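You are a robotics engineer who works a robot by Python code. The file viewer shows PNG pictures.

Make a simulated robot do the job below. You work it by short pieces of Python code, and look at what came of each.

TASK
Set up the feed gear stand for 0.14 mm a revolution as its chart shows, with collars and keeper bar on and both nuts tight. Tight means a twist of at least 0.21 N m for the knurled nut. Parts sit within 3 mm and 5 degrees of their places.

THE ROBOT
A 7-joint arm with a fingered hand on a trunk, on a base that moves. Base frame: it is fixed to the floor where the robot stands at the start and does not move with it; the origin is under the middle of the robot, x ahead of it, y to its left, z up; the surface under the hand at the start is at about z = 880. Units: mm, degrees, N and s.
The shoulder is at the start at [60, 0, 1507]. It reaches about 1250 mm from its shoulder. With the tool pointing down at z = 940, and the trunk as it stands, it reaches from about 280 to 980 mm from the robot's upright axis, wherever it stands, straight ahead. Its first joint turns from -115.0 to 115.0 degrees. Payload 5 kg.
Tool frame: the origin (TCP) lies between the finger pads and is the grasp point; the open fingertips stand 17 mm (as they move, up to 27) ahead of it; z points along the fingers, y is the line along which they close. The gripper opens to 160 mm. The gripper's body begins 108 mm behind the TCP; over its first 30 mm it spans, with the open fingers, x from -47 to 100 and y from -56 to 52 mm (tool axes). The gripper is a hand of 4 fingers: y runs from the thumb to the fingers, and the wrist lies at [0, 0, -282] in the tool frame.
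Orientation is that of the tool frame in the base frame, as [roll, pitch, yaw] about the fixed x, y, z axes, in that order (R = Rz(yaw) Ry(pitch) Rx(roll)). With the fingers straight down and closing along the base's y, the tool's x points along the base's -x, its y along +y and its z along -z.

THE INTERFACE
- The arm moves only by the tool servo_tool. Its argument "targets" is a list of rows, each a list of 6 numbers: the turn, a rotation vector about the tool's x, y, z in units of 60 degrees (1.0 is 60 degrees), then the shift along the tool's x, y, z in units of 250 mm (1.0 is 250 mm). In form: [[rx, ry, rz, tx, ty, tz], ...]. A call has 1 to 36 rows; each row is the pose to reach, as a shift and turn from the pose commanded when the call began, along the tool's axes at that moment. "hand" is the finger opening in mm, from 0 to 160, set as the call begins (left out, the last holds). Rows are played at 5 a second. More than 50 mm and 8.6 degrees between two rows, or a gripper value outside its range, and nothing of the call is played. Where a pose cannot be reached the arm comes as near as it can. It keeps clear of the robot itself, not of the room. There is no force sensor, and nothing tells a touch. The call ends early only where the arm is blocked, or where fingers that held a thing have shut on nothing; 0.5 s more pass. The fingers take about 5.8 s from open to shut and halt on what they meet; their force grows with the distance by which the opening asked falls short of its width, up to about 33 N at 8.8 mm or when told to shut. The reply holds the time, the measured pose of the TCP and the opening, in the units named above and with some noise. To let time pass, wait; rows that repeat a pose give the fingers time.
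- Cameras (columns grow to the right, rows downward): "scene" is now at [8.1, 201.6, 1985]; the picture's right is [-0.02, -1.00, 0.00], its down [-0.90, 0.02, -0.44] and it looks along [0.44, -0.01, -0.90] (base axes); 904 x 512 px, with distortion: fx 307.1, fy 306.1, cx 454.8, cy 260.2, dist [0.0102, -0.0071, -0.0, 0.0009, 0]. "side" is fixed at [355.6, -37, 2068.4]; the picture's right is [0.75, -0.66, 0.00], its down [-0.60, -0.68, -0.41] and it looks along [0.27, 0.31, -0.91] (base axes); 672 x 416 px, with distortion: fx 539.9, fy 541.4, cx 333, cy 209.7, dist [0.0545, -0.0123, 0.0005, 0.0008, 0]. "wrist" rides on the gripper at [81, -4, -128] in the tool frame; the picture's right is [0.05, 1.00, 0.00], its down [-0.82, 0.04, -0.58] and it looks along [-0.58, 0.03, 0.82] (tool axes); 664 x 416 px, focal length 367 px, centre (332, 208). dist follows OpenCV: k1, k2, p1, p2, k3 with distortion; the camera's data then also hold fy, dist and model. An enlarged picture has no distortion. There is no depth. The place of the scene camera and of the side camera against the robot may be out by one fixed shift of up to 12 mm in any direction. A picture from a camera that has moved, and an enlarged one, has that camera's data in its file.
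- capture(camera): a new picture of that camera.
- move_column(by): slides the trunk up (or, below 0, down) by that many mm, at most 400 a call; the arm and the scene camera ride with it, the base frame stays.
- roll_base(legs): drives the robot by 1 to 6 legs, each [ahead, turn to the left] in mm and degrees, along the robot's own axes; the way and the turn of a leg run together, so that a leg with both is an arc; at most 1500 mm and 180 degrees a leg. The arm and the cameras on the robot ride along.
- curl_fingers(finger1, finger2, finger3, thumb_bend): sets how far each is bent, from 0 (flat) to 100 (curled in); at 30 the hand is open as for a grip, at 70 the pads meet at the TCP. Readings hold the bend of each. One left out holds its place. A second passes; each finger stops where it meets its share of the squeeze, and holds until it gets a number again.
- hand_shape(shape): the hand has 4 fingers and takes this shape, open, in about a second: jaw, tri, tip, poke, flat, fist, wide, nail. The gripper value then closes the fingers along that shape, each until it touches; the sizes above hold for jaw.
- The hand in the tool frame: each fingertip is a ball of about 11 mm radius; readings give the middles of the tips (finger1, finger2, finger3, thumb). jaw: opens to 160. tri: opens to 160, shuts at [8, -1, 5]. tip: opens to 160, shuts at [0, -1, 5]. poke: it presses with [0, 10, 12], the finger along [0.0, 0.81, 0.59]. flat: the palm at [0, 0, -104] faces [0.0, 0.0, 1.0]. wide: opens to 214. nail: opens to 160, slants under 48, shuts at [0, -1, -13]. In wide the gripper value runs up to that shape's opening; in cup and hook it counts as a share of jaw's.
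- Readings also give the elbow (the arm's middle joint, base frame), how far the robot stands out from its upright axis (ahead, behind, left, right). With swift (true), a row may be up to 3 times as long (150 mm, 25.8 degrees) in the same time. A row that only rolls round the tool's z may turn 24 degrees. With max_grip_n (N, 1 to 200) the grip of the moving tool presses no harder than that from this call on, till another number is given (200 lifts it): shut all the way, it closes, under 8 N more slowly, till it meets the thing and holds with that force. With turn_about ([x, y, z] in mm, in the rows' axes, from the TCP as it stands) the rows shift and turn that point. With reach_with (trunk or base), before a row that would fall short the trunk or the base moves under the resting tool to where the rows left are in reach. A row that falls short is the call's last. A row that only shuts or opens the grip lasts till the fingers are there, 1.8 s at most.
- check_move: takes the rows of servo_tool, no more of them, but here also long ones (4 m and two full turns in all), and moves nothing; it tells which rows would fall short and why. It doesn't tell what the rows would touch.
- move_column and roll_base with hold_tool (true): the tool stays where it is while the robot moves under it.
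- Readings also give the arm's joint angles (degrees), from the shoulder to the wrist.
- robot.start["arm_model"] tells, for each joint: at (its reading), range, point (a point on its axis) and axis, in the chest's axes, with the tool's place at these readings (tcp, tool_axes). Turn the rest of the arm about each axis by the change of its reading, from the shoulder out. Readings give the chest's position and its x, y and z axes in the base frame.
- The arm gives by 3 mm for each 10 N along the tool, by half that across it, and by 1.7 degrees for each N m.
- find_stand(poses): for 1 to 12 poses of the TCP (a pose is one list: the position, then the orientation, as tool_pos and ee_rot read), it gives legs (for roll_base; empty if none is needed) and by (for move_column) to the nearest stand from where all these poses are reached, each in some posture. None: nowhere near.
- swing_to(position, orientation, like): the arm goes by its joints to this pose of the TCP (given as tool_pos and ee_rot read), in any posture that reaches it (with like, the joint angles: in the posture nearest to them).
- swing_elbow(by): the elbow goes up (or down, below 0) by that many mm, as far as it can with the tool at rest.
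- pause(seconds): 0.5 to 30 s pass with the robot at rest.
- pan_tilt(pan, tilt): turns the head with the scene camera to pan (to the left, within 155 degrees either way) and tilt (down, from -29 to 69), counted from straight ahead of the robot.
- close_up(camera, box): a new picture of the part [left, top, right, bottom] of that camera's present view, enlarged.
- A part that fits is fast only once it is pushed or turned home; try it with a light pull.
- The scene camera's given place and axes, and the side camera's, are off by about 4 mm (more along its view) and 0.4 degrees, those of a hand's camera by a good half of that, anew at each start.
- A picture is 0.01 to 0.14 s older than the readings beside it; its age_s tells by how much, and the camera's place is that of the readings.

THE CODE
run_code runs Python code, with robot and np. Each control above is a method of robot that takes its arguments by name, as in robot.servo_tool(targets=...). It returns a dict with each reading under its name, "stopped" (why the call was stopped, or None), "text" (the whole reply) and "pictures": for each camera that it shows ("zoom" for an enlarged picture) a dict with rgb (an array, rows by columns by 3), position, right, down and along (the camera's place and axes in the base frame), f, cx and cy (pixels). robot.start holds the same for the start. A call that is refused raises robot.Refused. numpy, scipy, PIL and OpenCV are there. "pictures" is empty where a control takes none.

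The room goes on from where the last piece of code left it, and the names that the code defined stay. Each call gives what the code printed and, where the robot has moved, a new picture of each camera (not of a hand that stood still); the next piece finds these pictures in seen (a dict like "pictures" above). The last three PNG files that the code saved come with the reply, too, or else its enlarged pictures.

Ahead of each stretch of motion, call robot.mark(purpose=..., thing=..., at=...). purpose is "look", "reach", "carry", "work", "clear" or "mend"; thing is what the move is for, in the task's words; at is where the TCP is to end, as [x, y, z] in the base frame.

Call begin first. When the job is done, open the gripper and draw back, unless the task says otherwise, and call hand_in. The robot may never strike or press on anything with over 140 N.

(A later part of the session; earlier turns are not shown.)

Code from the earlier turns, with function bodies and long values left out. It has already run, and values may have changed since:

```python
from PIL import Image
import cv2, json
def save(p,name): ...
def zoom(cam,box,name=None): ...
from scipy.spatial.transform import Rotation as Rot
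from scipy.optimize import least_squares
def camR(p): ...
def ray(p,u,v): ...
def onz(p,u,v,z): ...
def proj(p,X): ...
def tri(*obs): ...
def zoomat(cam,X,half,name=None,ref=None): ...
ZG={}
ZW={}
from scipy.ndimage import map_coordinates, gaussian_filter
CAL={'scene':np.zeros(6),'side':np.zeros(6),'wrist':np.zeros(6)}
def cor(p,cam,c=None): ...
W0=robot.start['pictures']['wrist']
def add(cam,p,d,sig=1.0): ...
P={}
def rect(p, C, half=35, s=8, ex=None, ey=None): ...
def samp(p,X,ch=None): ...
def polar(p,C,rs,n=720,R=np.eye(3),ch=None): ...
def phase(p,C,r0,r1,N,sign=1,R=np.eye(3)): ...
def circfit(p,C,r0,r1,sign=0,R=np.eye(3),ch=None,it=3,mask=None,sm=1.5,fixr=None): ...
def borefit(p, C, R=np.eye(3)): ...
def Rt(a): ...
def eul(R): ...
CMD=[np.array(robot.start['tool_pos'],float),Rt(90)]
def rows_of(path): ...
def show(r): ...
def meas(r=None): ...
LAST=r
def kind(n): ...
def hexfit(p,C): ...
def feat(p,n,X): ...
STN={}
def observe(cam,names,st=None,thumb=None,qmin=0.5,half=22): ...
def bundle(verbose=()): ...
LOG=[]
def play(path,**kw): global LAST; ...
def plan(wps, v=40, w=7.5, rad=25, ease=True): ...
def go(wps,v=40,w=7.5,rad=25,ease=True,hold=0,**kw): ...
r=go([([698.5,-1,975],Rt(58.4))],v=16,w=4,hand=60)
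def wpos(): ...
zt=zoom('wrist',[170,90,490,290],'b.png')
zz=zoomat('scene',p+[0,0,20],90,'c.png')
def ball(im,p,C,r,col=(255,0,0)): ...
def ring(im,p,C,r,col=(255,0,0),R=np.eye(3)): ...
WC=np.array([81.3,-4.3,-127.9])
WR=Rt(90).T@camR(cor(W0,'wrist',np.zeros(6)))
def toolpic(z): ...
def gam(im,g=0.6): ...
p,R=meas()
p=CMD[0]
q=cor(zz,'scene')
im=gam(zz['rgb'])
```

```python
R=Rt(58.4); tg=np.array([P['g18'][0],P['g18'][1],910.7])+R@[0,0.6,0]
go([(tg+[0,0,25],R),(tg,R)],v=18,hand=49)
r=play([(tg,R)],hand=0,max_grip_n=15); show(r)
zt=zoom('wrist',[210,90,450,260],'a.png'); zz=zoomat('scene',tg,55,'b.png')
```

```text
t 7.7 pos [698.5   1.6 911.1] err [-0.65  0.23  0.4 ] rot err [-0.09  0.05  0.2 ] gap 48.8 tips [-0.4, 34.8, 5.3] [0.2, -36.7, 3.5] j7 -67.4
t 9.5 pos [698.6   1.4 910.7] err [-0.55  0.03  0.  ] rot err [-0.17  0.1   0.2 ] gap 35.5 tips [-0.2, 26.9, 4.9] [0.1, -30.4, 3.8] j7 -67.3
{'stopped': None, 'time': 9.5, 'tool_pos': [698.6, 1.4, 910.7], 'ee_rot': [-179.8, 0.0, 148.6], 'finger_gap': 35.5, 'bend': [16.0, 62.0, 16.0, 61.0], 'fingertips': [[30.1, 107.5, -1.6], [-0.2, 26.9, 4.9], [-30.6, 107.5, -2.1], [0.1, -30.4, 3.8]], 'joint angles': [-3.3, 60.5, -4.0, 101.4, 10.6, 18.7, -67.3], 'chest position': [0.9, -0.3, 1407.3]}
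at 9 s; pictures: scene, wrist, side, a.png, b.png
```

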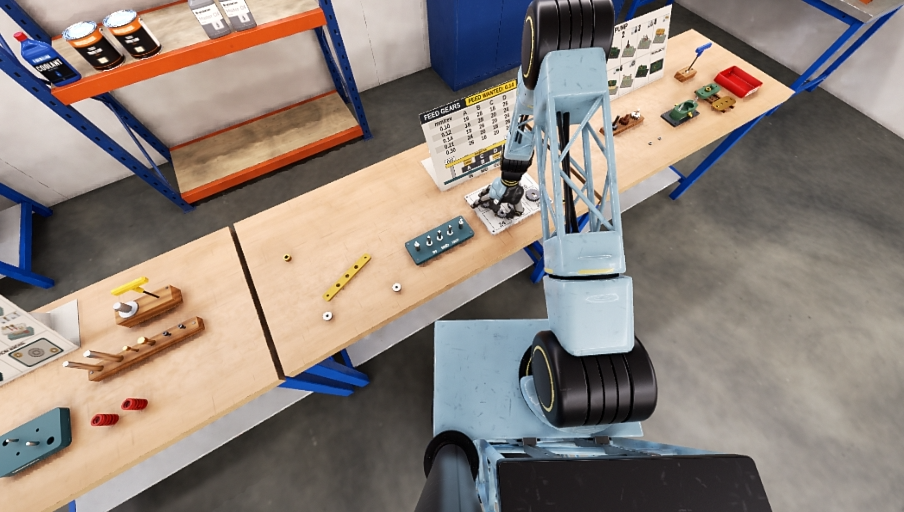

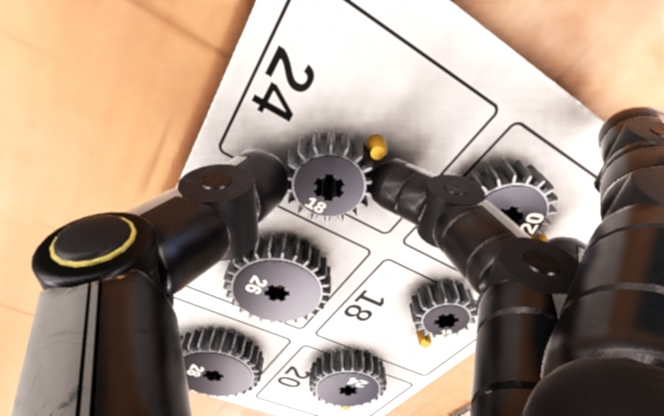

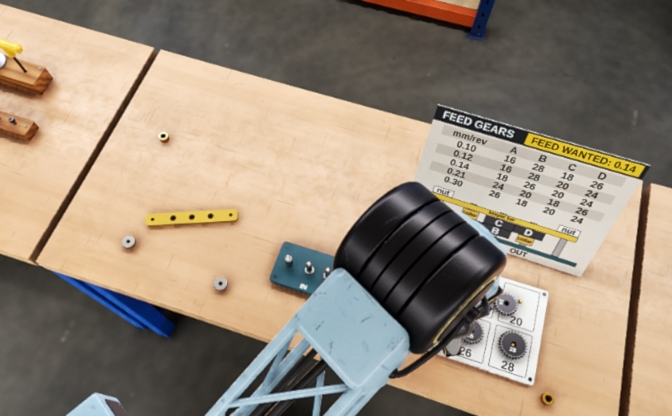

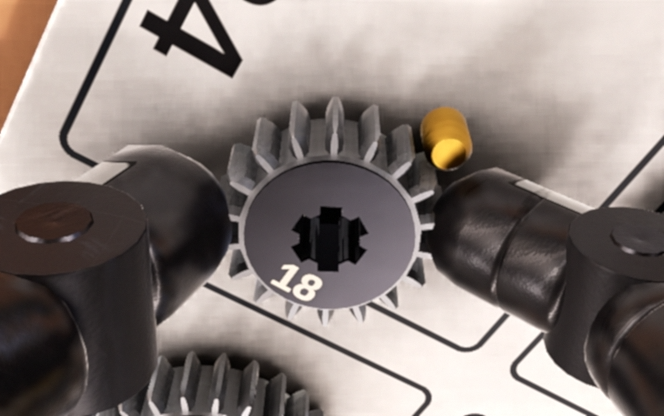

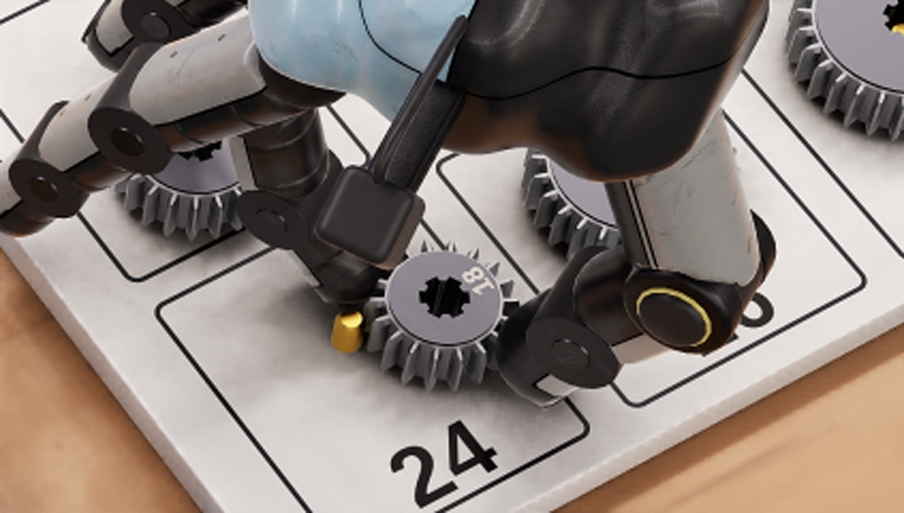

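```python
print([l[2]['bend'] for l in LOG])
observe('wrist',['g26','g24','g16','g28'])
def inhand(n,zt_,name=None,guess=(0,-1),half=32):
    p,R=meas(); z=zoomat('wrist',p+R@[guess[0],guess[1],zt_],half); q=toolpic(z)
    F=np.diag([-1.,1,-1])   # plane axes so that the view is from above; angle 90 = tool y
    if n[0]=='g':
        N=int(n[1:]); C,ph,rr,ql=borefit(q,[guess[0],guess[1],zt_],F); tp=phase(q,C+[0,0,.3],N-1.9,N-0.3,N,R=F)
        C2,r2,q2=circfit(q,C,N-4.8,N-2.6,1,F)
        print('in hand',C,'groove',round(ph,1),rr,round(ql,2),'tooth',np.array(tp),'disc',C2,round(r2,3),round(q2,2))
        out=dict(C=C,ph=ph,tp=tp[0],C2=C2,r=r2,z=z,q=q)
    if name: save(z,name)
    return out
h0=inhand('g18',910.7-909.85)
z=zoomat('scene',P['g18'],25); print(borefit(cor(z,'scene'),P['g18']),P['g18'])
robot.mark(purpose='carry',thing='gear A (18 teeth) onto the IN shaft',at=[570.5,280,923])
Rp=Rt(30.1)
go([(CMD[0]+[0,0,30],CMD[1]),(CMD[0]+[0,0,92],CMD[1]),([P['IN'][0],P['IN'][1],1000],Rp),([P['IN'][0]+.8,P['IN'][1]+.5,982],Rp)],v=35,w=5,rad=35)
h1=inhand('g18',0.85,'a.png')
```

```text
[[1.0, 55.0, 1.0, 55.0], [1.0, 58.0, 1.0, 58.0], [16.0, 62.0, 16.0, 61.0]]
wrist g26 [-0.53  0.27] 6.42 0.82 
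wrist g24 [-1.14  0.28] 6.43 0.86 
wrist g16 [-0.88 -0.32] 6.42 0.86 
wrist g28 [-0.88  0.85] 6.43 0.84 
in hand [0.75 0.2  0.85] groove 59.1 [5.11 6.45] 0.87 tooth [ 0.96 14.61] disc [0.99 0.21 0.85] 14.528 0.87
(array([698.09,   1.61, 909.85]), np.float64(29.877799667604926), array([5.19, 6.52]), np.float64(0.85)) [698.83   0.86 909.85]
t 13.0 pos [570.7 281.8 980.5] err [-0.33  1.69 -1.5 ] rot err [-0.04 -0.14  0.  ] gap 33.6 tips [-0.6, 27.7, 6.1] [0.1, -28.7, 3.8] j7 -25.5
in hand [1.36 0.43 0.85] groove 58.4 [5.07 6.43] 0.66 tooth [0.54 6.88] disc [1.63 0.46 0.85] 14.336 0.96
at 13 s; pictures: scene, wrist, side, a.png
```

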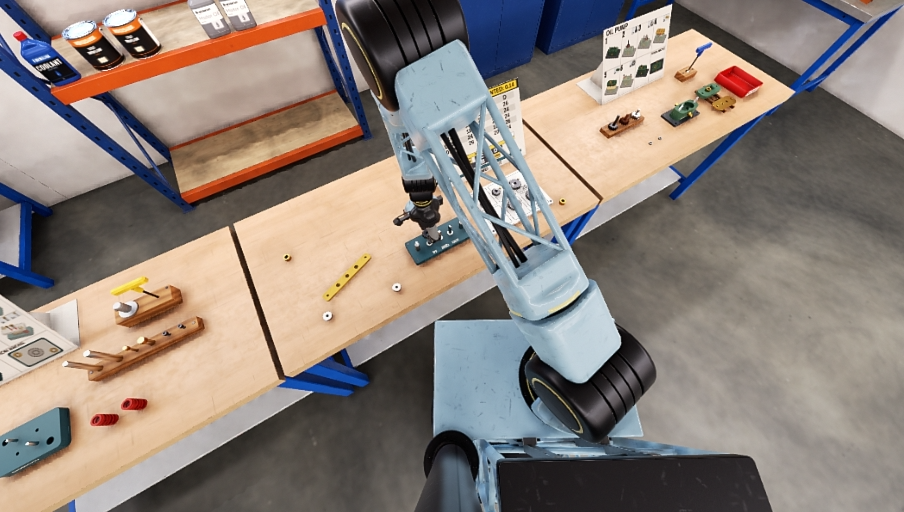

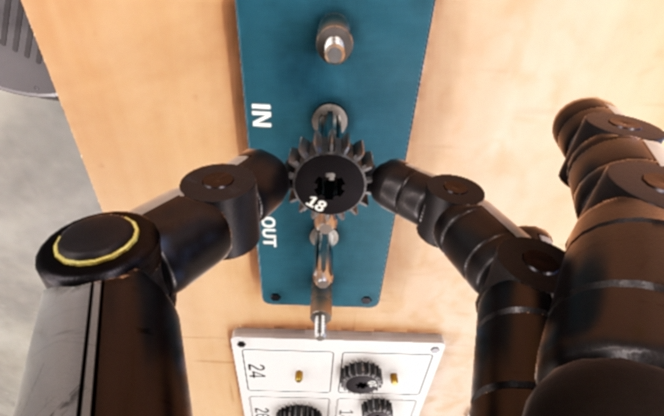

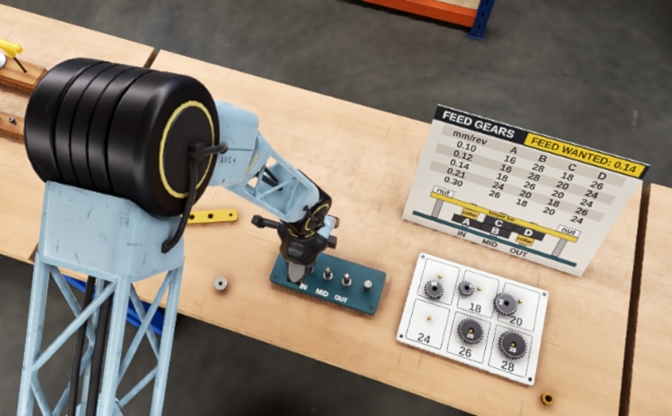

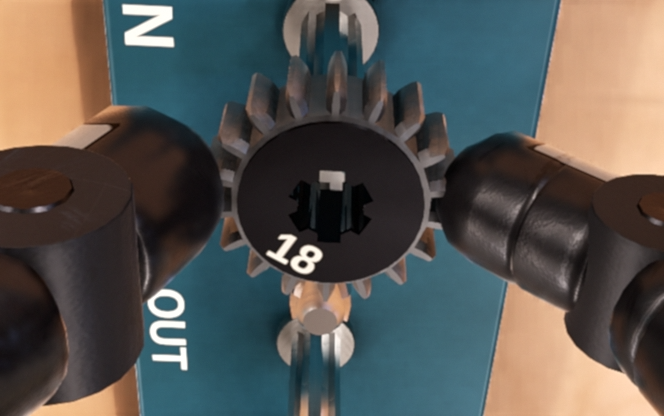

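```python
observe('wrist',['postL','shL','INb','MID','OUT','postR','b2','b3','t4','t1','g20'],thumb='a.png')
bundle(['IN','INb','MID','OUT','postL','postR','g26'])
def edgepts(p,C,r0,r1,sign,R=np.eye(3),ch=None):
    rs=np.arange(r0,r1,0.03); t,I=polar(p,C,rs,240,R,ch)
    g=np.gradient(gaussian_filter(I,(0.5,3),mode=('wrap','nearest')),axis=1); g=np.abs(g) if sign==0 else g*sign
    j=g.argmax(1); w=g.max(1); ok=(j>2)&(j<len(rs)-3)&(w>0.25*np.median(w))
    X=np.array(C)+rs[j][:,None]*(np.cos(t)[:,None]*R[:,0]+np.sin(t)[:,None]*R[:,1])
    d=X[ok]-p['position']; return np.array(p['position']),d
def pose5(o,d,C,r):
    def f(x):
        n=Rot.from_rotvec(np.radians([x[3],x[4],0])).apply([0,0,1.]); X=o+d*(((x[:3]-o)@n)/(d@n))[:,None]
        return np.linalg.norm(X-x[:3],axis=1)-r
    s=least_squares(f,list(C)+[0,0],loss='cauchy',f_scale=0.05); return s.x,np.median(np.abs(s.fun))
F=np.diag([-1.,1,-1])
DR={}
for k in ['18','26','20','24']:
    N=int(k); a=[]
    for cam,Z in (('scene',ZG),('wrist',ZW)):
        p=cor(Z[k],cam,CAL[cam]+STN[cam+'@0']); C,r,q=circfit(p,P['g'+k],N-4.8,N-2.6,1); a.append(r); print(k,cam,C-P['g'+k],r,q)
    DR[N]=a[1]
for h in (h0,h1):
    print(pose5(*edgepts(h['q'],h['C2'],13.6,15.2,1,F),h['C2'],14.53))
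zz=zoomat('scene',CMD[0]-[0,0,25],45,'b.png'); zd=zoomat('side',CMD[0]-[0,0,25],45,'c.png')
```

```text
wrist postL [0.92 0.82] 3.65 0.38 REJ
wrist shL [1.27 0.99] 7.89 0.54 
wrist INb [1.53 0.72] 10.19 0.72 
wrist MID [1.68 1.38] 4.06 0.38 REJ
wrist OUT [1.19 1.21] 3.82 0.52 
wrist postR [-0.32  1.84] 3.03 0.17 REJ
wrist b2 [0.96 1.31] 3.96 0.82 
wrist b3 [1.23 1.68] 3.88 0.69 
wrist t4 [1.31 0.42] 3.92 0.49 REJ
wrist t1 [1.34 0.29] 4.0 0.7 
wrist g20 [0.94 1.22] 6.47 0.85 
rms 0.41 {'scene': array([ 2.16, -8.16, -3.52, -0.02,  0.02, -0.35]), 'side': array([ 3.75, -1.14, -2.74, -0.07,  0.1 ,  0.18]), 'wrist': array([ 1.65,  0.13,  1.18,  0.  , -0.08,  0.08])} [0.87 1.17 1.54 0.04 0.07 0.09]
{'wrist@0': array([ 0.58,  0.05, -0.15]), 'wrist@13.0': array([-0.3 , -0.02, -0.05]), 'wrist@2.7': array([-0.48, -0.57,  0.12]), 'wrist@6.0': array([0.05, 0.3 , 0.65]), 'wrist@9.5': array([ 0.34,  0.22, -0.45])}
IN [571.48 279.85 949.84] [0.93 0.92 1.77]
INb [571.48 279.83 904.99] [0.93 0.92 1.8 ]
MID [593.47 241.84 949.84] [0.88 0.87 1.77]
OUT [615.47 203.8  949.83] [0.84 0.83 1.77]
g26 [741.93 -52.98 909.16] [0.71 0.69 1.8 ]
postL [547.48 321.38 954.86] [0.99 0.98 1.78]
postR [639.49 162.31 954.86] [0.8  0.78 1.78]
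18 scene [-0.53  0.11  0.  ] 14.637238126578303 0.7555555555555555
18 wrist [-0.3  -0.26  0.  ] 14.625716602891291 0.8722222222222222
26 scene [-0.56  0.15  0.  ] 22.625931433105855 0.7388888888888889
26 wrist [-0.25 -0.16  0.  ] 22.60072247732116 0.8611111111111112
20 scene [-0.58  0.07  0.  ] 16.625496819110083 0.6777777777777778
20 wrist [-0.43 -0.28  0.  ] 16.64659347962334 0.8666666666666667
24 scene [-0.64  0.17  0.  ] 20.609681100187174 0.6166666666666667
24 wrist [-0.49 -0.08  0.  ] 20.6228917683585 0.75
(array([ 0.28,  0.25,  1.99, -0.2 , -1.36]), np.float64(0.021650199988695995))
(array([ 0.21,  0.47,  3.17, -0.93, -0.71]), np.float64(0.021856442926543096))
at 13 s; pictures: a.png, b.png, c.png
```

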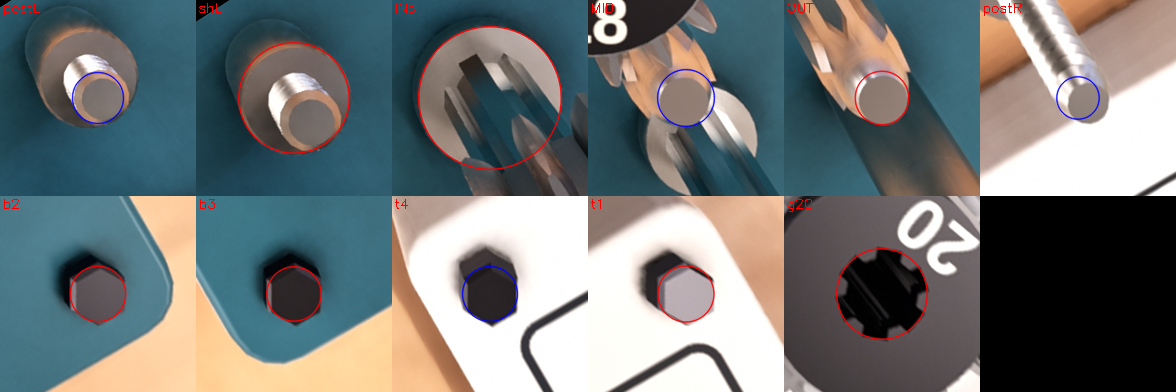

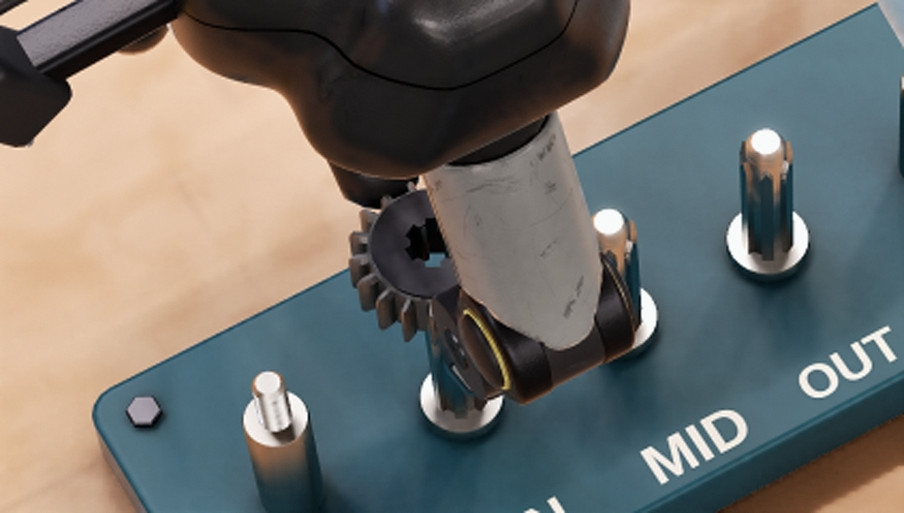

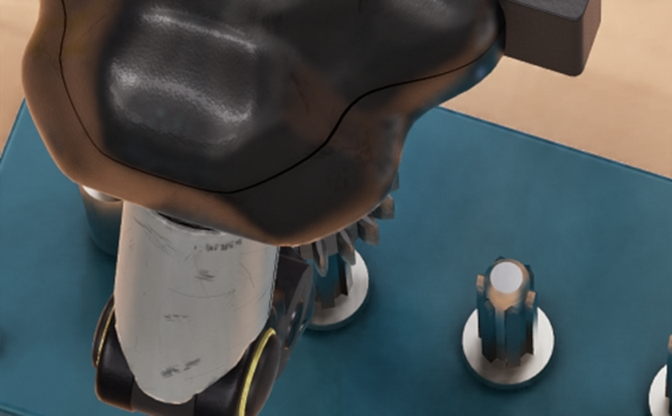

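```python
def wst(z): return cor(z,'wrist',CAL['wrist']+STN.get('wrist@%.1f'%LAST['time'],np.zeros(6)))
def held_gear(N,zt_=3,name=None):
    p,R=meas(); X=p+R@[0,0,zt_]; z=zoomat('wrist',X,N+9); q=wst(z); r=N-3.38
    C=borefit(q,X)[0]; C2,r2,ql=circfit(q,C,r-1.3,r+.8,1)
    x,e=pose5(*edgepts(q,C2,r2-.7,r2+.6,1),C2,r)
    Rg=Rot.from_rotvec(np.radians([x[3],x[4],0])).as_matrix()
    x,e=pose5(*edgepts(q,x[:3],r-.5,r+.5,1,Rg),x[:3],r); Rg=Rot.from_rotvec(np.radians([x[3],x[4],0])).as_matrix()
    Cb,ph,rr,qb=borefit(q,x[:3],Rg); tp=phase(q,x[:3]-[0,0,.3],N-1.9,N-.3,N,R=Rg)
    print('gear top',x,'e',round(e,3),'bore',Cb,'groove',round(ph,1),round(qb,2),'tooth',np.array(tp),'rel cmd',x[:3]-CMD[0])
    if name:
        im=gam(z['rgb'],.8); ring(im,q,x[:3],r,R=Rg); Image.fromarray(im).save(name)
    return x,ph,tp[0]
x,ph,tp=held_gear(18,name='a.png')
z=zoomat('wrist',P['INb'],22); print(circfit(wst(z),P['INb'],8,12,-1),P['INb'])
im=gam(zz['rgb']); q=cor(zz,'scene'); 
for n in ['OUT','postL','OUTb']: print(feat(q,n,P[n])[0]-P[n])
ring(im,q,x[:3],14.62); ring(im,q,P['INb'],10.2); Image.fromarray(im).save('b.png')
```

```text
gear top [571.32 280.6  977.14  -0.34  -1.32] e 0.02 bore [571.46 280.36 977.15] groove 58.6 0.65 tooth [0.45 9.23] rel cmd [ 0.29  0.49 -4.86]
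(array([571.62, 279.64, 904.99]), np.float64(10.222188427510881), np.float64(0.7222222222222222)) [571.48 279.83 904.99]
[-0.08 -0.06  0.  ]
[-0.11 -0.07  0.  ]
[-0.12 -0.06  0.  ]
at 13 s; pictures: a.png, b.png
```

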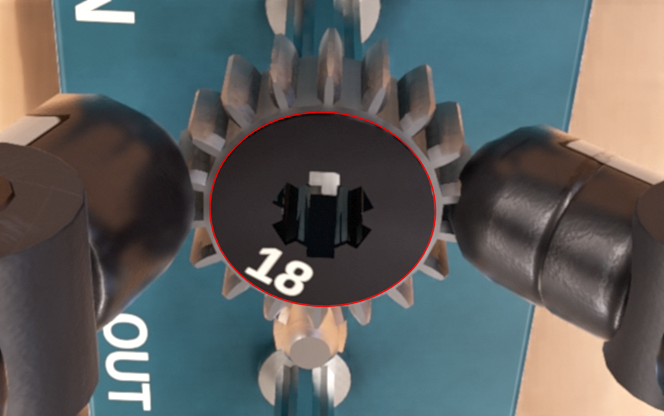

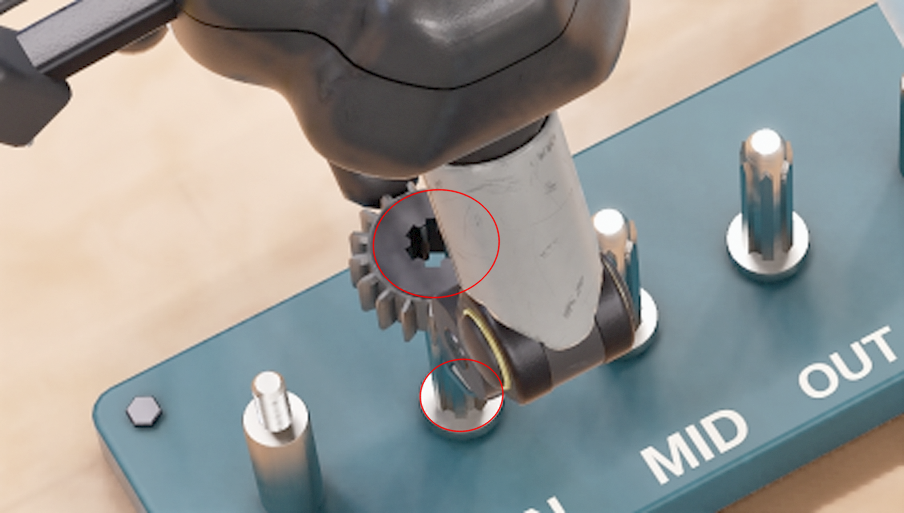

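```python
Rp=Rt(30.5); p0=CMD[0]+[0.05,-0.8,0]
go([(p0-[0,0,6],Rp),(p0-[0,0,25],Rp)],v=4,rad=2)
x,ph,tp=held_gear(18,name='a.png')
```

```text
t 15.1 pos [570.5 278.6 956.5] err [-0.58 -0.71 -0.5 ] rot err [-0.12 -0.19  0.1 ] gap 33.5 tips [-0.6, 27.7, 6.1] [0.1, -28.7, 3.8] j7 -27.9
gear top [570.69 278.26 953.29  -0.11  -1.2 ] e 0.022 bore [570.81 278.01 953.29] groove 2.0 0.79 tooth [ 0.34 15.26] rel cmd [-0.39 -1.05 -3.71]
at 15 s; pictures: scene, wrist, side, a.png
```

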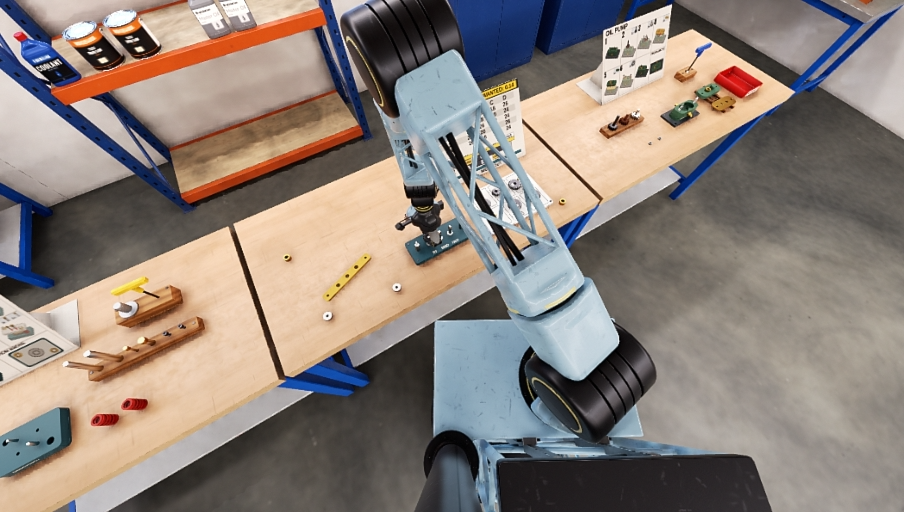

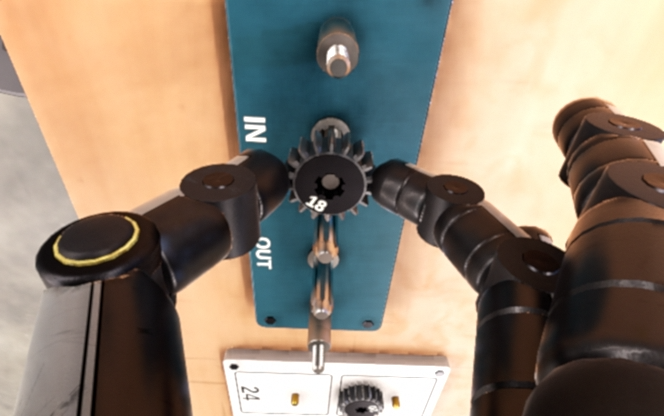

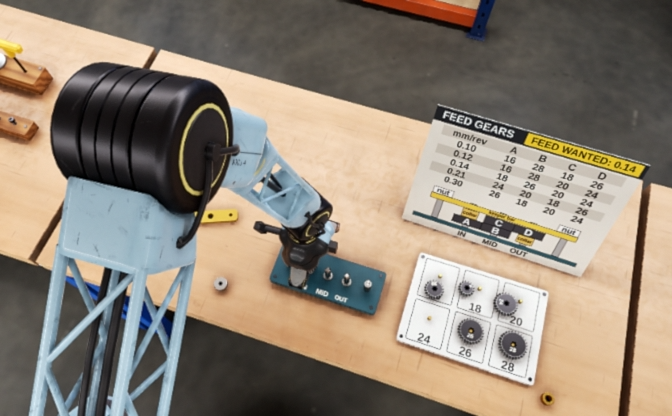

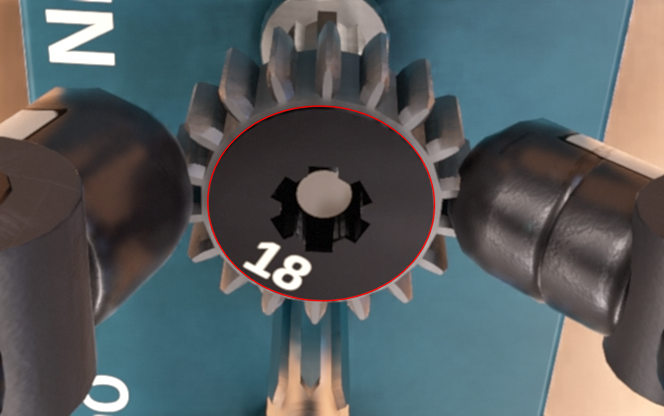

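```python
go([([CMD[0][0]+.2,CMD[0][1]+.2,925],Rp)],v=7)
x,ph,tp=held_gear(18,name='a.png')
robot.mark(purpose='clear',thing='gear A (18 teeth)',at=[571,279.5,995])
play([tuple(CMD)],hand=50)
robot.mark(purpose='reach',thing='gear B (26 teeth)',at=[742,-53,911])
Rg=Rt(51.1); g=P['g26']
go([([CMD[0][0],CMD[0][1],1005],Rp),([g[0],g[1],990],Rg),([g[0],g[1],950],Rg)],v=40,w=5,rad=30,hand=66)
observe('wrist',['g26','g24','g16','g28'])
bundle(['g26','g20','g24','INb'])
zz=zoomat('scene',P['INb']+[10,-15,15],45,'b.png')
```

```text
t 16.8 pos [570.7 279.7 924.3] err [-0.58  0.19 -0.7 ] rot err [-0.05  0.09 -0.  ] gap 33.2 tips [-0.6, 27.7, 6.1] [0.1, -28.7, 3.8] j7 -28.2
gear top [569.15 279.41 920.86   1.47   3.11] e 0.205 bore [567.42 279.8  920.96] groove 11.7 0.43 tooth [13.78  4.46] rel cmd [-2.13 -0.1  -4.14]
t 18.3 pos [571.7 279.9 924.2] err [ 0.42  0.39 -0.8 ] rot err [ 0.05 -0.09  0.1 ] gap 50.0 tips [0.0, 35.8, 6.2] [0.5, -37.8, 4.7] j7 -28.3
t 21.6 pos [739.6 -53.1 948. ] err [-2.33 -0.12 -2.  ] rot err [-0.05 -0.22 -0.4 ] gap 65.0 tips [0.3, 42.8, 6.1] [-0.2, -44.8, 4.2] j7 -64.7
wrist g26 [-0.87 -0.73] 6.5 0.84 
wrist g24 [-1.24 -0.68] 6.46 0.86 
wrist g16 [-1.09 -1.03] 6.49 0.82 
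wrist g28 [-0.99 -0.41] 6.48 0.72 
rms 0.42 {'scene': array([ 1.09, -7.99, -4.15, -0.03,  0.05, -0.29]), 'side': array([ 3.01, -1.38, -3.16, -0.07,  0.13,  0.25]), 'wrist': array([ 2.01, -0.24,  0.84,  0.01, -0.12,  0.13])} [0.8  1.14 1.5  0.04 0.06 0.08]
{'wrist@0': array([ 0.59, -0.01, -0.15]), 'wrist@13.0': array([-0.37, -0.09,  0.02]), 'wrist@2.7': array([-0.47, -0.68,  0.16]), 'wrist@21.6': array([ 0.65,  0.27, -0.4 ]), 'wrist@6.0': array([-0.21,  0.26,  0.8 ]), 'wrist@9.5': array([ 0.09,  0.15, -0.28])}
INb [571.37 280.35 904.78] [0.89 0.89 1.77]
g20 [749.33  62.45 908.94] [0.66 0.65 1.77]
g24 [842.34 -63.46 908.95] [0.65 0.62 1.77]
g26 [741.51 -52.86 908.94] [0.67 0.65 1.77]
at 22 s; pictures: scene, wrist, side, a.png, b.png
```

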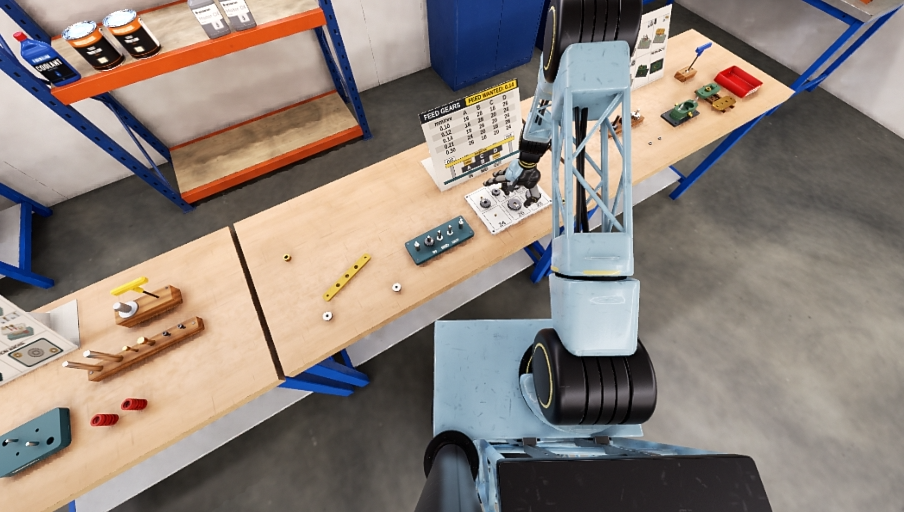

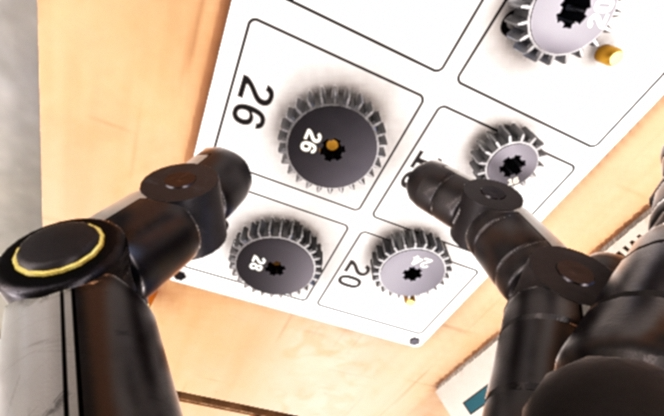

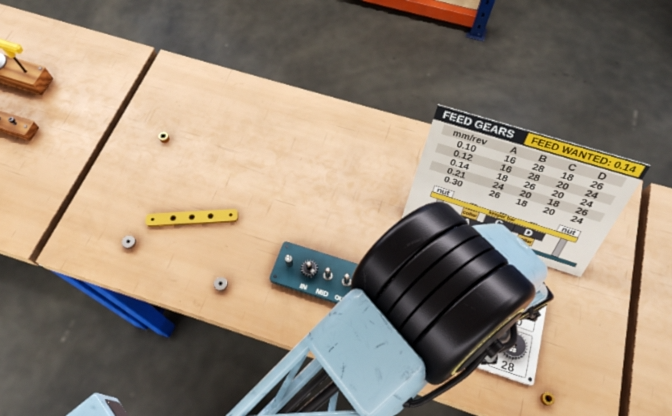

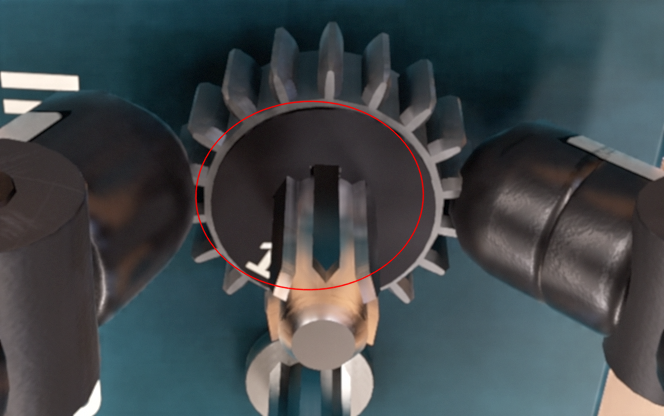

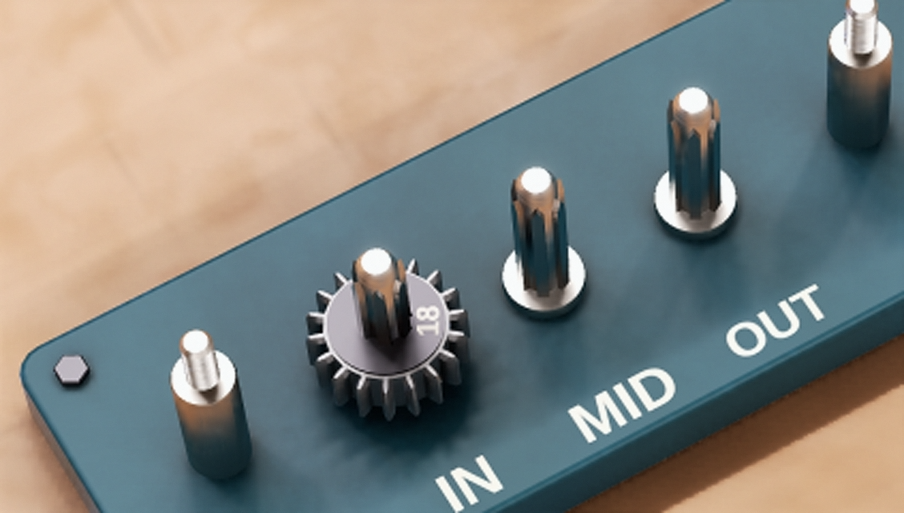

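```python
def onaxis(axis,ztop,r,sign=1,N=None,cams=('scene','side'),ch=None):
    out=[]
    for cam in cams:
        A=np.array([P[axis][0],P[axis][1],ztop]); z=zoomat(cam,A,40); q=cor(z,cam)
        off=feat(q,axis,P[axis]); d0=off[0]-P[axis]
        C,rr,ql=circfit(q,A,r-1.5,r+1.0,sign,ch=ch); C=C-(d0 if off[2]>.6 else 0)
        d=C-q['position']; s=((A-C)[:2]@d[:2])/(d[:2]@d[:2]); X=C+s*d
        print(cam,axis,'top z',round(X[2],2),'above flange',round(X[2]-P['INb'][2],2),'side off',(X-A)[:2],'r',round(rr,2),'q',round(ql,2),round(off[2],2), '' if N is None else np.array(phase(q,C+(d0 if off[2]>.6 else 0)-[0,0,.3],N-1.9,N-.3,N)))
onaxis('IN',921,14.62,N=18)
def tool_est():
    w=robot.capture(camera='wrist')['pictures']['wrist']; q=cor(w,'wrist',STN.get('wrist@%.1f'%LAST['time'],np.zeros(6)))
    R=camR(q)@WR.T; p=q['position']-R@WC
    print('tool est - cmd',p-CMD[0],np.degrees(Rot.from_matrix(R@CMD[1].T).as_rotvec())); return p,R
p,R=tool_est(); e=p-CMD[0]
tg=np.array([P['g26'][0],P['g26'][1],910.3])+Rg@[0,0.3,0]-np.clip(e,-1.5,1.5)*[1,1,.4]
go([(tg+[0,0,20],Rg),(tg,Rg)],v=14)
r=play([(tg,Rg)],hand=45); show(r)
x,ph,tp=held_gear(26,2,name='a.png'); zz=zoomat('scene',tg+[30,30,0],70,'b.png')
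```

```text
scene IN top z 919.85 above flange 15.07 side off [ 0.05 -0.36] r 14.61 q 0.79 0.94 [ 0.41 31.91]
side IN top z 919.41 above flange 14.62 side off [ 0.17 -0.11] r 14.56 q 0.98 0.99 [ 0.37 29.31]
tool est - cmd [-2.7  -0.57 -1.03] [ 0.02 -0.27 -0.36]
t 22.8 pos [742.1 -51.  910.4] err [-1.1   1.06 -0.31] rot err [-0.  0. -0.] gap 64.9 tips [0.3, 42.8, 6.1] [-0.2, -44.8, 4.2] j7 -66.1
t 24.4 pos [741.9 -51.5 910.2] err [-1.3   0.56 -0.51] rot err [-0.  0. -0.] gap 50.2 tips [0.0, 34.1, 5.6] [0.6, -38.1, 3.7] j7 -66.0
{'stopped': None, 'time': 24.4, 'tool_pos': [741.9, -51.5, 910.2], 'ee_rot': [-180.0, 0.0, 141.1], 'finger_gap': 50.2, 'bend': [14.0, 58.0, 17.0, 57.0], 'fingertips': [[30.2, 111.0, -3.7], [0.0, 34.1, 5.6], [-29.8, 104.4, 0.5], [0.6, -38.1, 3.7]], 'joint angles': [-0.1, 62.7, -6.0, 94.4, 13.4, 23.6, -66.0], 'chest position': [-0.0, 0.6, 1407.3]}
gear top [742.09 -52.6  908.41  -0.54  -0.6 ] e 0.02 bore [742.24 -52.79 908.41] groove 0.4 0.83 tooth [3.17 9.73] rel cmd [-1.11 -0.53 -2.3 ]
at 25 s; pictures: scene, wrist, side, a.png, b.png
```

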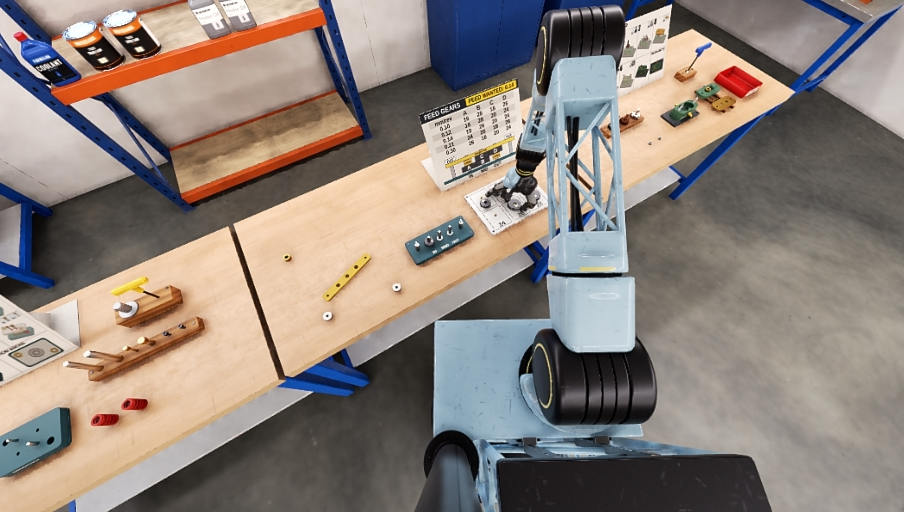

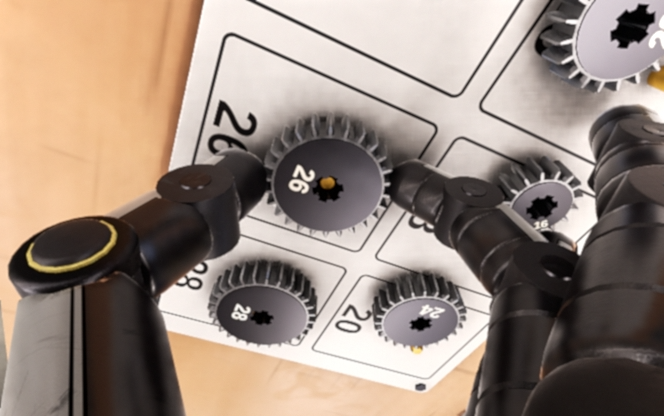

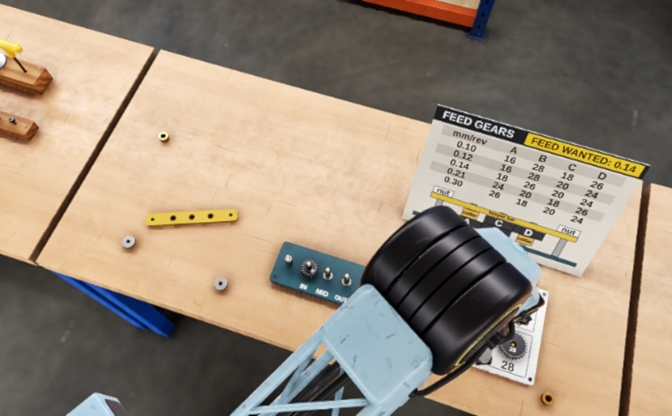

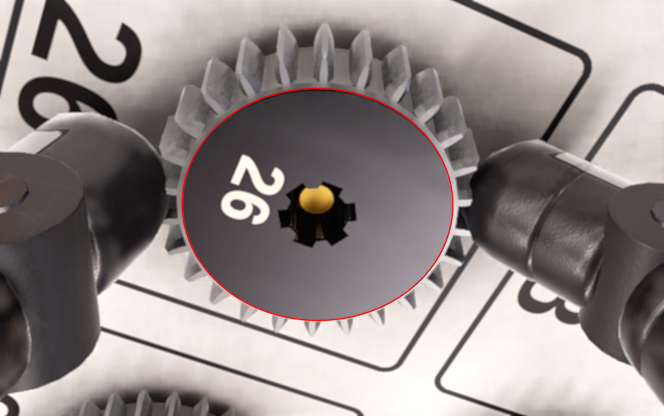

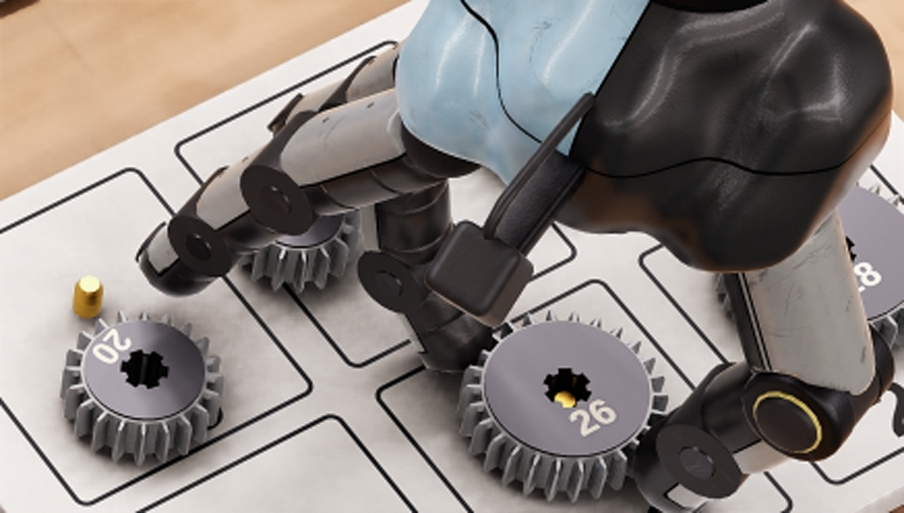

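```python
robot.mark(purpose='carry',thing='gear B (26 teeth) onto the MID shaft',at=[593.4,242.3,923])
Rp=Rt(50.4); m=P['MID']
go([(CMD[0]+[0,0,30],CMD[1]),(CMD[0]+[0,0,92],CMD[1]),([m[0],m[1],1002],Rp),([m[0],m[1],982],Rp)],v=32,w=5,rad=35)
def locate(names,thumb=None):
    # position of the wrist camera against the known stand points (translation only)
    st='wrist@%.1f'%LAST['time']; ref=cor(robot.capture(camera='wrist')['pictures']['wrist'],'wrist'); H,W=ref['rgb'].shape[:2]; L=[]; ims=[]
    RAD={'tip':3.5,'stud':3.0,'sh':7.6,'fl':10.2}
    for n in names:
        u,v=proj(ref,P[n])
        if not(15<u<W-15 and 15<v<H-15): continue
        z=zoomat('wrist',P[n],20,ref=ref); p=cor(z,'wrist'); k=kind(n); r=RAD[k]
        # coarse search for a ring of known radius, then a fine fit
        t=np.arange(72)*np.pi/36; U=np.stack([np.cos(t),np.sin(t),0*t],1); a=np.arange(-3,3.01,.15); D=np.array([[x,y,0] for x in a for y in a])
        im=gaussian_filter(p['rgb'].astype(float),(1,1,0)); sc_=0
        for c in range(3):
            pp=dict(p); pp['rgb']=im[:,:,c:c+1]
            sc_=sc_+np.abs(samp(pp,P[n]+D[:,None]+U[None]*(r-.2))-samp(pp,P[n]+D[:,None]+U[None]*(r+.2)))
        C=P[n]+D[np.minimum(sc_,25).mean(1).argmax()]
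        best=max([circfit(p,C,r-.45,r+.45,0,ch=ch_,sm=1) for ch_ in (None,[1,0,-1])],key=lambda o:o[2]); C,rr,q=best
        print(n,(C-P[n])[:2],round(rr,2),round(q,2))
        if q>.45 and abs(rr-r)<.25: L.append((n,proj(p,C),z))
        im=gam(rect(p,C,14,7),.8).copy(); cv2.circle(im,(98*16-8,98*16-8),int(abs(rr)*7*16),(255,0,0),1,cv2.LINE_AA,4); ims.append(im)
    def f(x):
        r=[((onz(cor(z,'wrist',CAL['wrist']+x),*uv,P[n][2])-P[n])[:2])/.1 for n,uv,z in L]
        return np.concatenate(r+[x/[.6,.6,.6,.03,.03,.03]])
    s=least_squares(f,np.zeros(6),loss='soft_l1',f_scale=2); STN[st]=s.x; print('station',s.x,'res',s.fun[:-6]*.1)
    if thumb: Image.fromarray(np.hstack(ims)).save(thumb)
locate(['postL','shL','IN','OUT','postR','MIDb'],'b.png')
x,ph,tp=held_gear(26,3,name='a.png'); print(P['MID']); tool_est();
```

```text
t 28.2 pos [593.  242.3 981.2] err [-0.33 -0.01 -0.8 ] rot err [-0.06 -0.08  0.2 ] gap 49.9 tips [0.0, 34.1, 5.6] [0.6, -38.1, 3.7] j7 -43.3
IN [0.   0.95] 3.48 1.0
OUT [ 0.87 -1.3 ] 3.51 0.45
postR [0.17 0.75] 3.0 0.82
MIDb [0.04 0.93] 10.19 0.49
station [-0.7   0.2   0.69 -0.01 -0.01  0.  ] res [-0.07  0.04  0.68 -2.02 -0.09  0.14 -0.05  0.07]
gear top [593.77 241.28 977.5    1.55   2.  ] e 0.027 bore [594.   241.03 977.49] groove 0.7 0.73 tooth [ 1.96 22.35] rel cmd [ 0.44 -1.02 -4.5 ]
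[593.33 242.31 949.67]
tool est - cmd [ 0.04 -0.56 -0.99] [-0.2  -0.16 -0.  ]
at 28 s; pictures: scene, wrist, side, b.png, a.png
```

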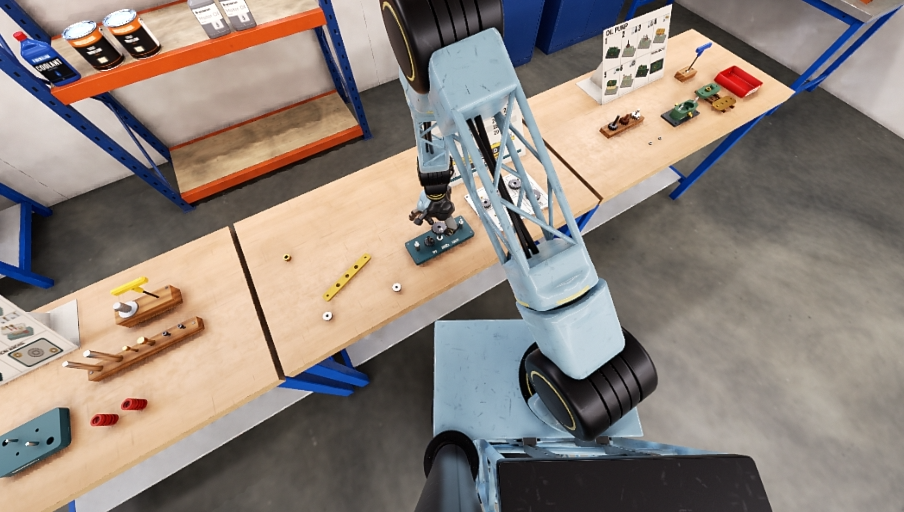

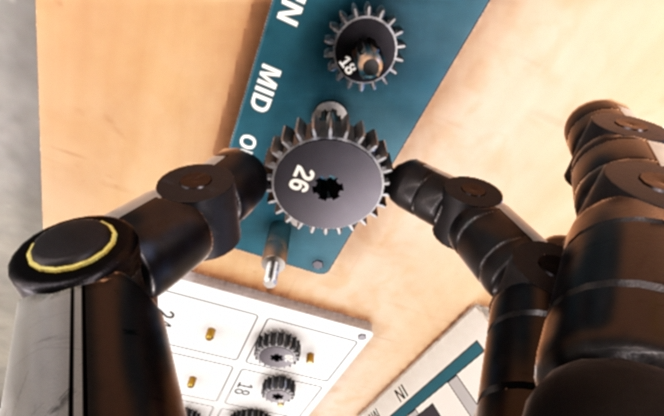

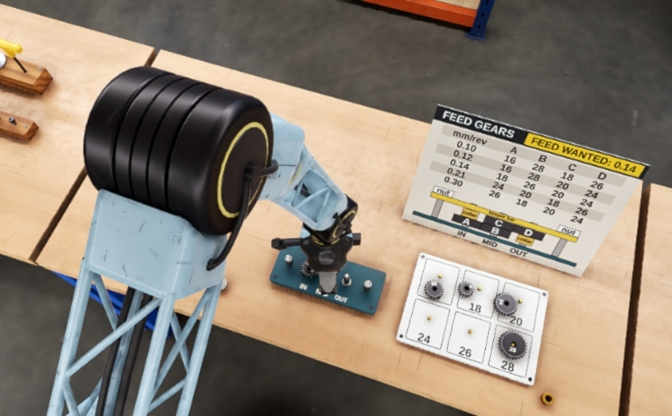

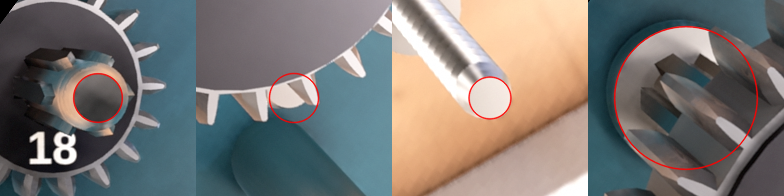

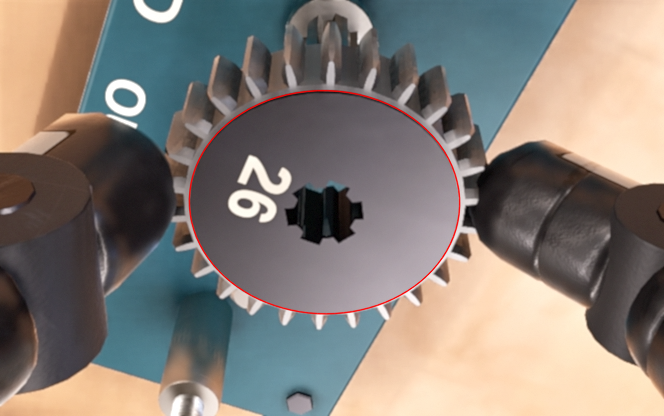

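```python
def aligned(x,axis,dyaw=0,k=1.0):
    D=(Rot.from_euler('z',dyaw,degrees=True)*Rot.from_rotvec(-k*np.radians([x[3],x[4],0]))).as_matrix()
    p=np.array([P[axis][0],P[axis][1],x[2]])+D@(CMD[0]-x[:3]); return p,D@CMD[1]
p0,Rp=aligned(x,'MID')
go([(p0-[0,0,6],Rp),(p0-[0,0,26],Rp)],v=4,w=1.5,rad=2)
x,ph,tp=held_gear(26,name='a.png')
```

```text
STOPPED time: 29.8
tool_pos: [592.2, 244.4, 960.6]
ee_rot: [-180.0, 2.5, 140.5]
finger_gap: 45.5
shape: tip
bend: [3.0, 58.0, 3.0, 59.0]
fingertips: [[30.2, 123.5, -13.3], [0.4, 34.8, 6.1], [-30.2, 122.5, -11.9], [0.9, -32.2, 3.9]]
joint angles: [-33.2, 52.7, -8.9, 113.1, 19.6, 14.3, -41.6]
elbow: [417.4, 225.7, 1678.9]
joints allow a turn about the tool's z of: [260.0, -210.0]
trunk travel left (down, up): [-761.0, 229.0]
robot x, y, heading: [0.5, 1.2, -0.2]
stands out: [710.0, 310.0, 376.0, 350.0]
chest position: [0.5, 0.7, 1404.6]
chest axes: [[1.0, -0.0001, -0.0003], [0.0001, 1.0, 0.0], [0.0003, 0.0, 1.0]]
head pan, tilt: [-1.4, 63.8]
stopped in row 7: the held thing left the tool; the commanded pose is now the measured one
t 29.8 pos [592.2 244.4 960.6] err [-0.53  0.95  4.65] rot err [-0.04  0.07  0.1 ] gap 45.5 tips [0.4, 34.8, 6.1] [0.9, -32.2, 3.9] j7 -41.6
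gear top [592.11 253.83 957.76   1.78  -0.12] e 0.183 bore [592.79 255.66 957.82] groove 51.8 0.31 tooth [4.71 0.94] rel cmd [-0.62 10.38  1.81]
at 30 s; pictures: scene, wrist, side, a.png
```

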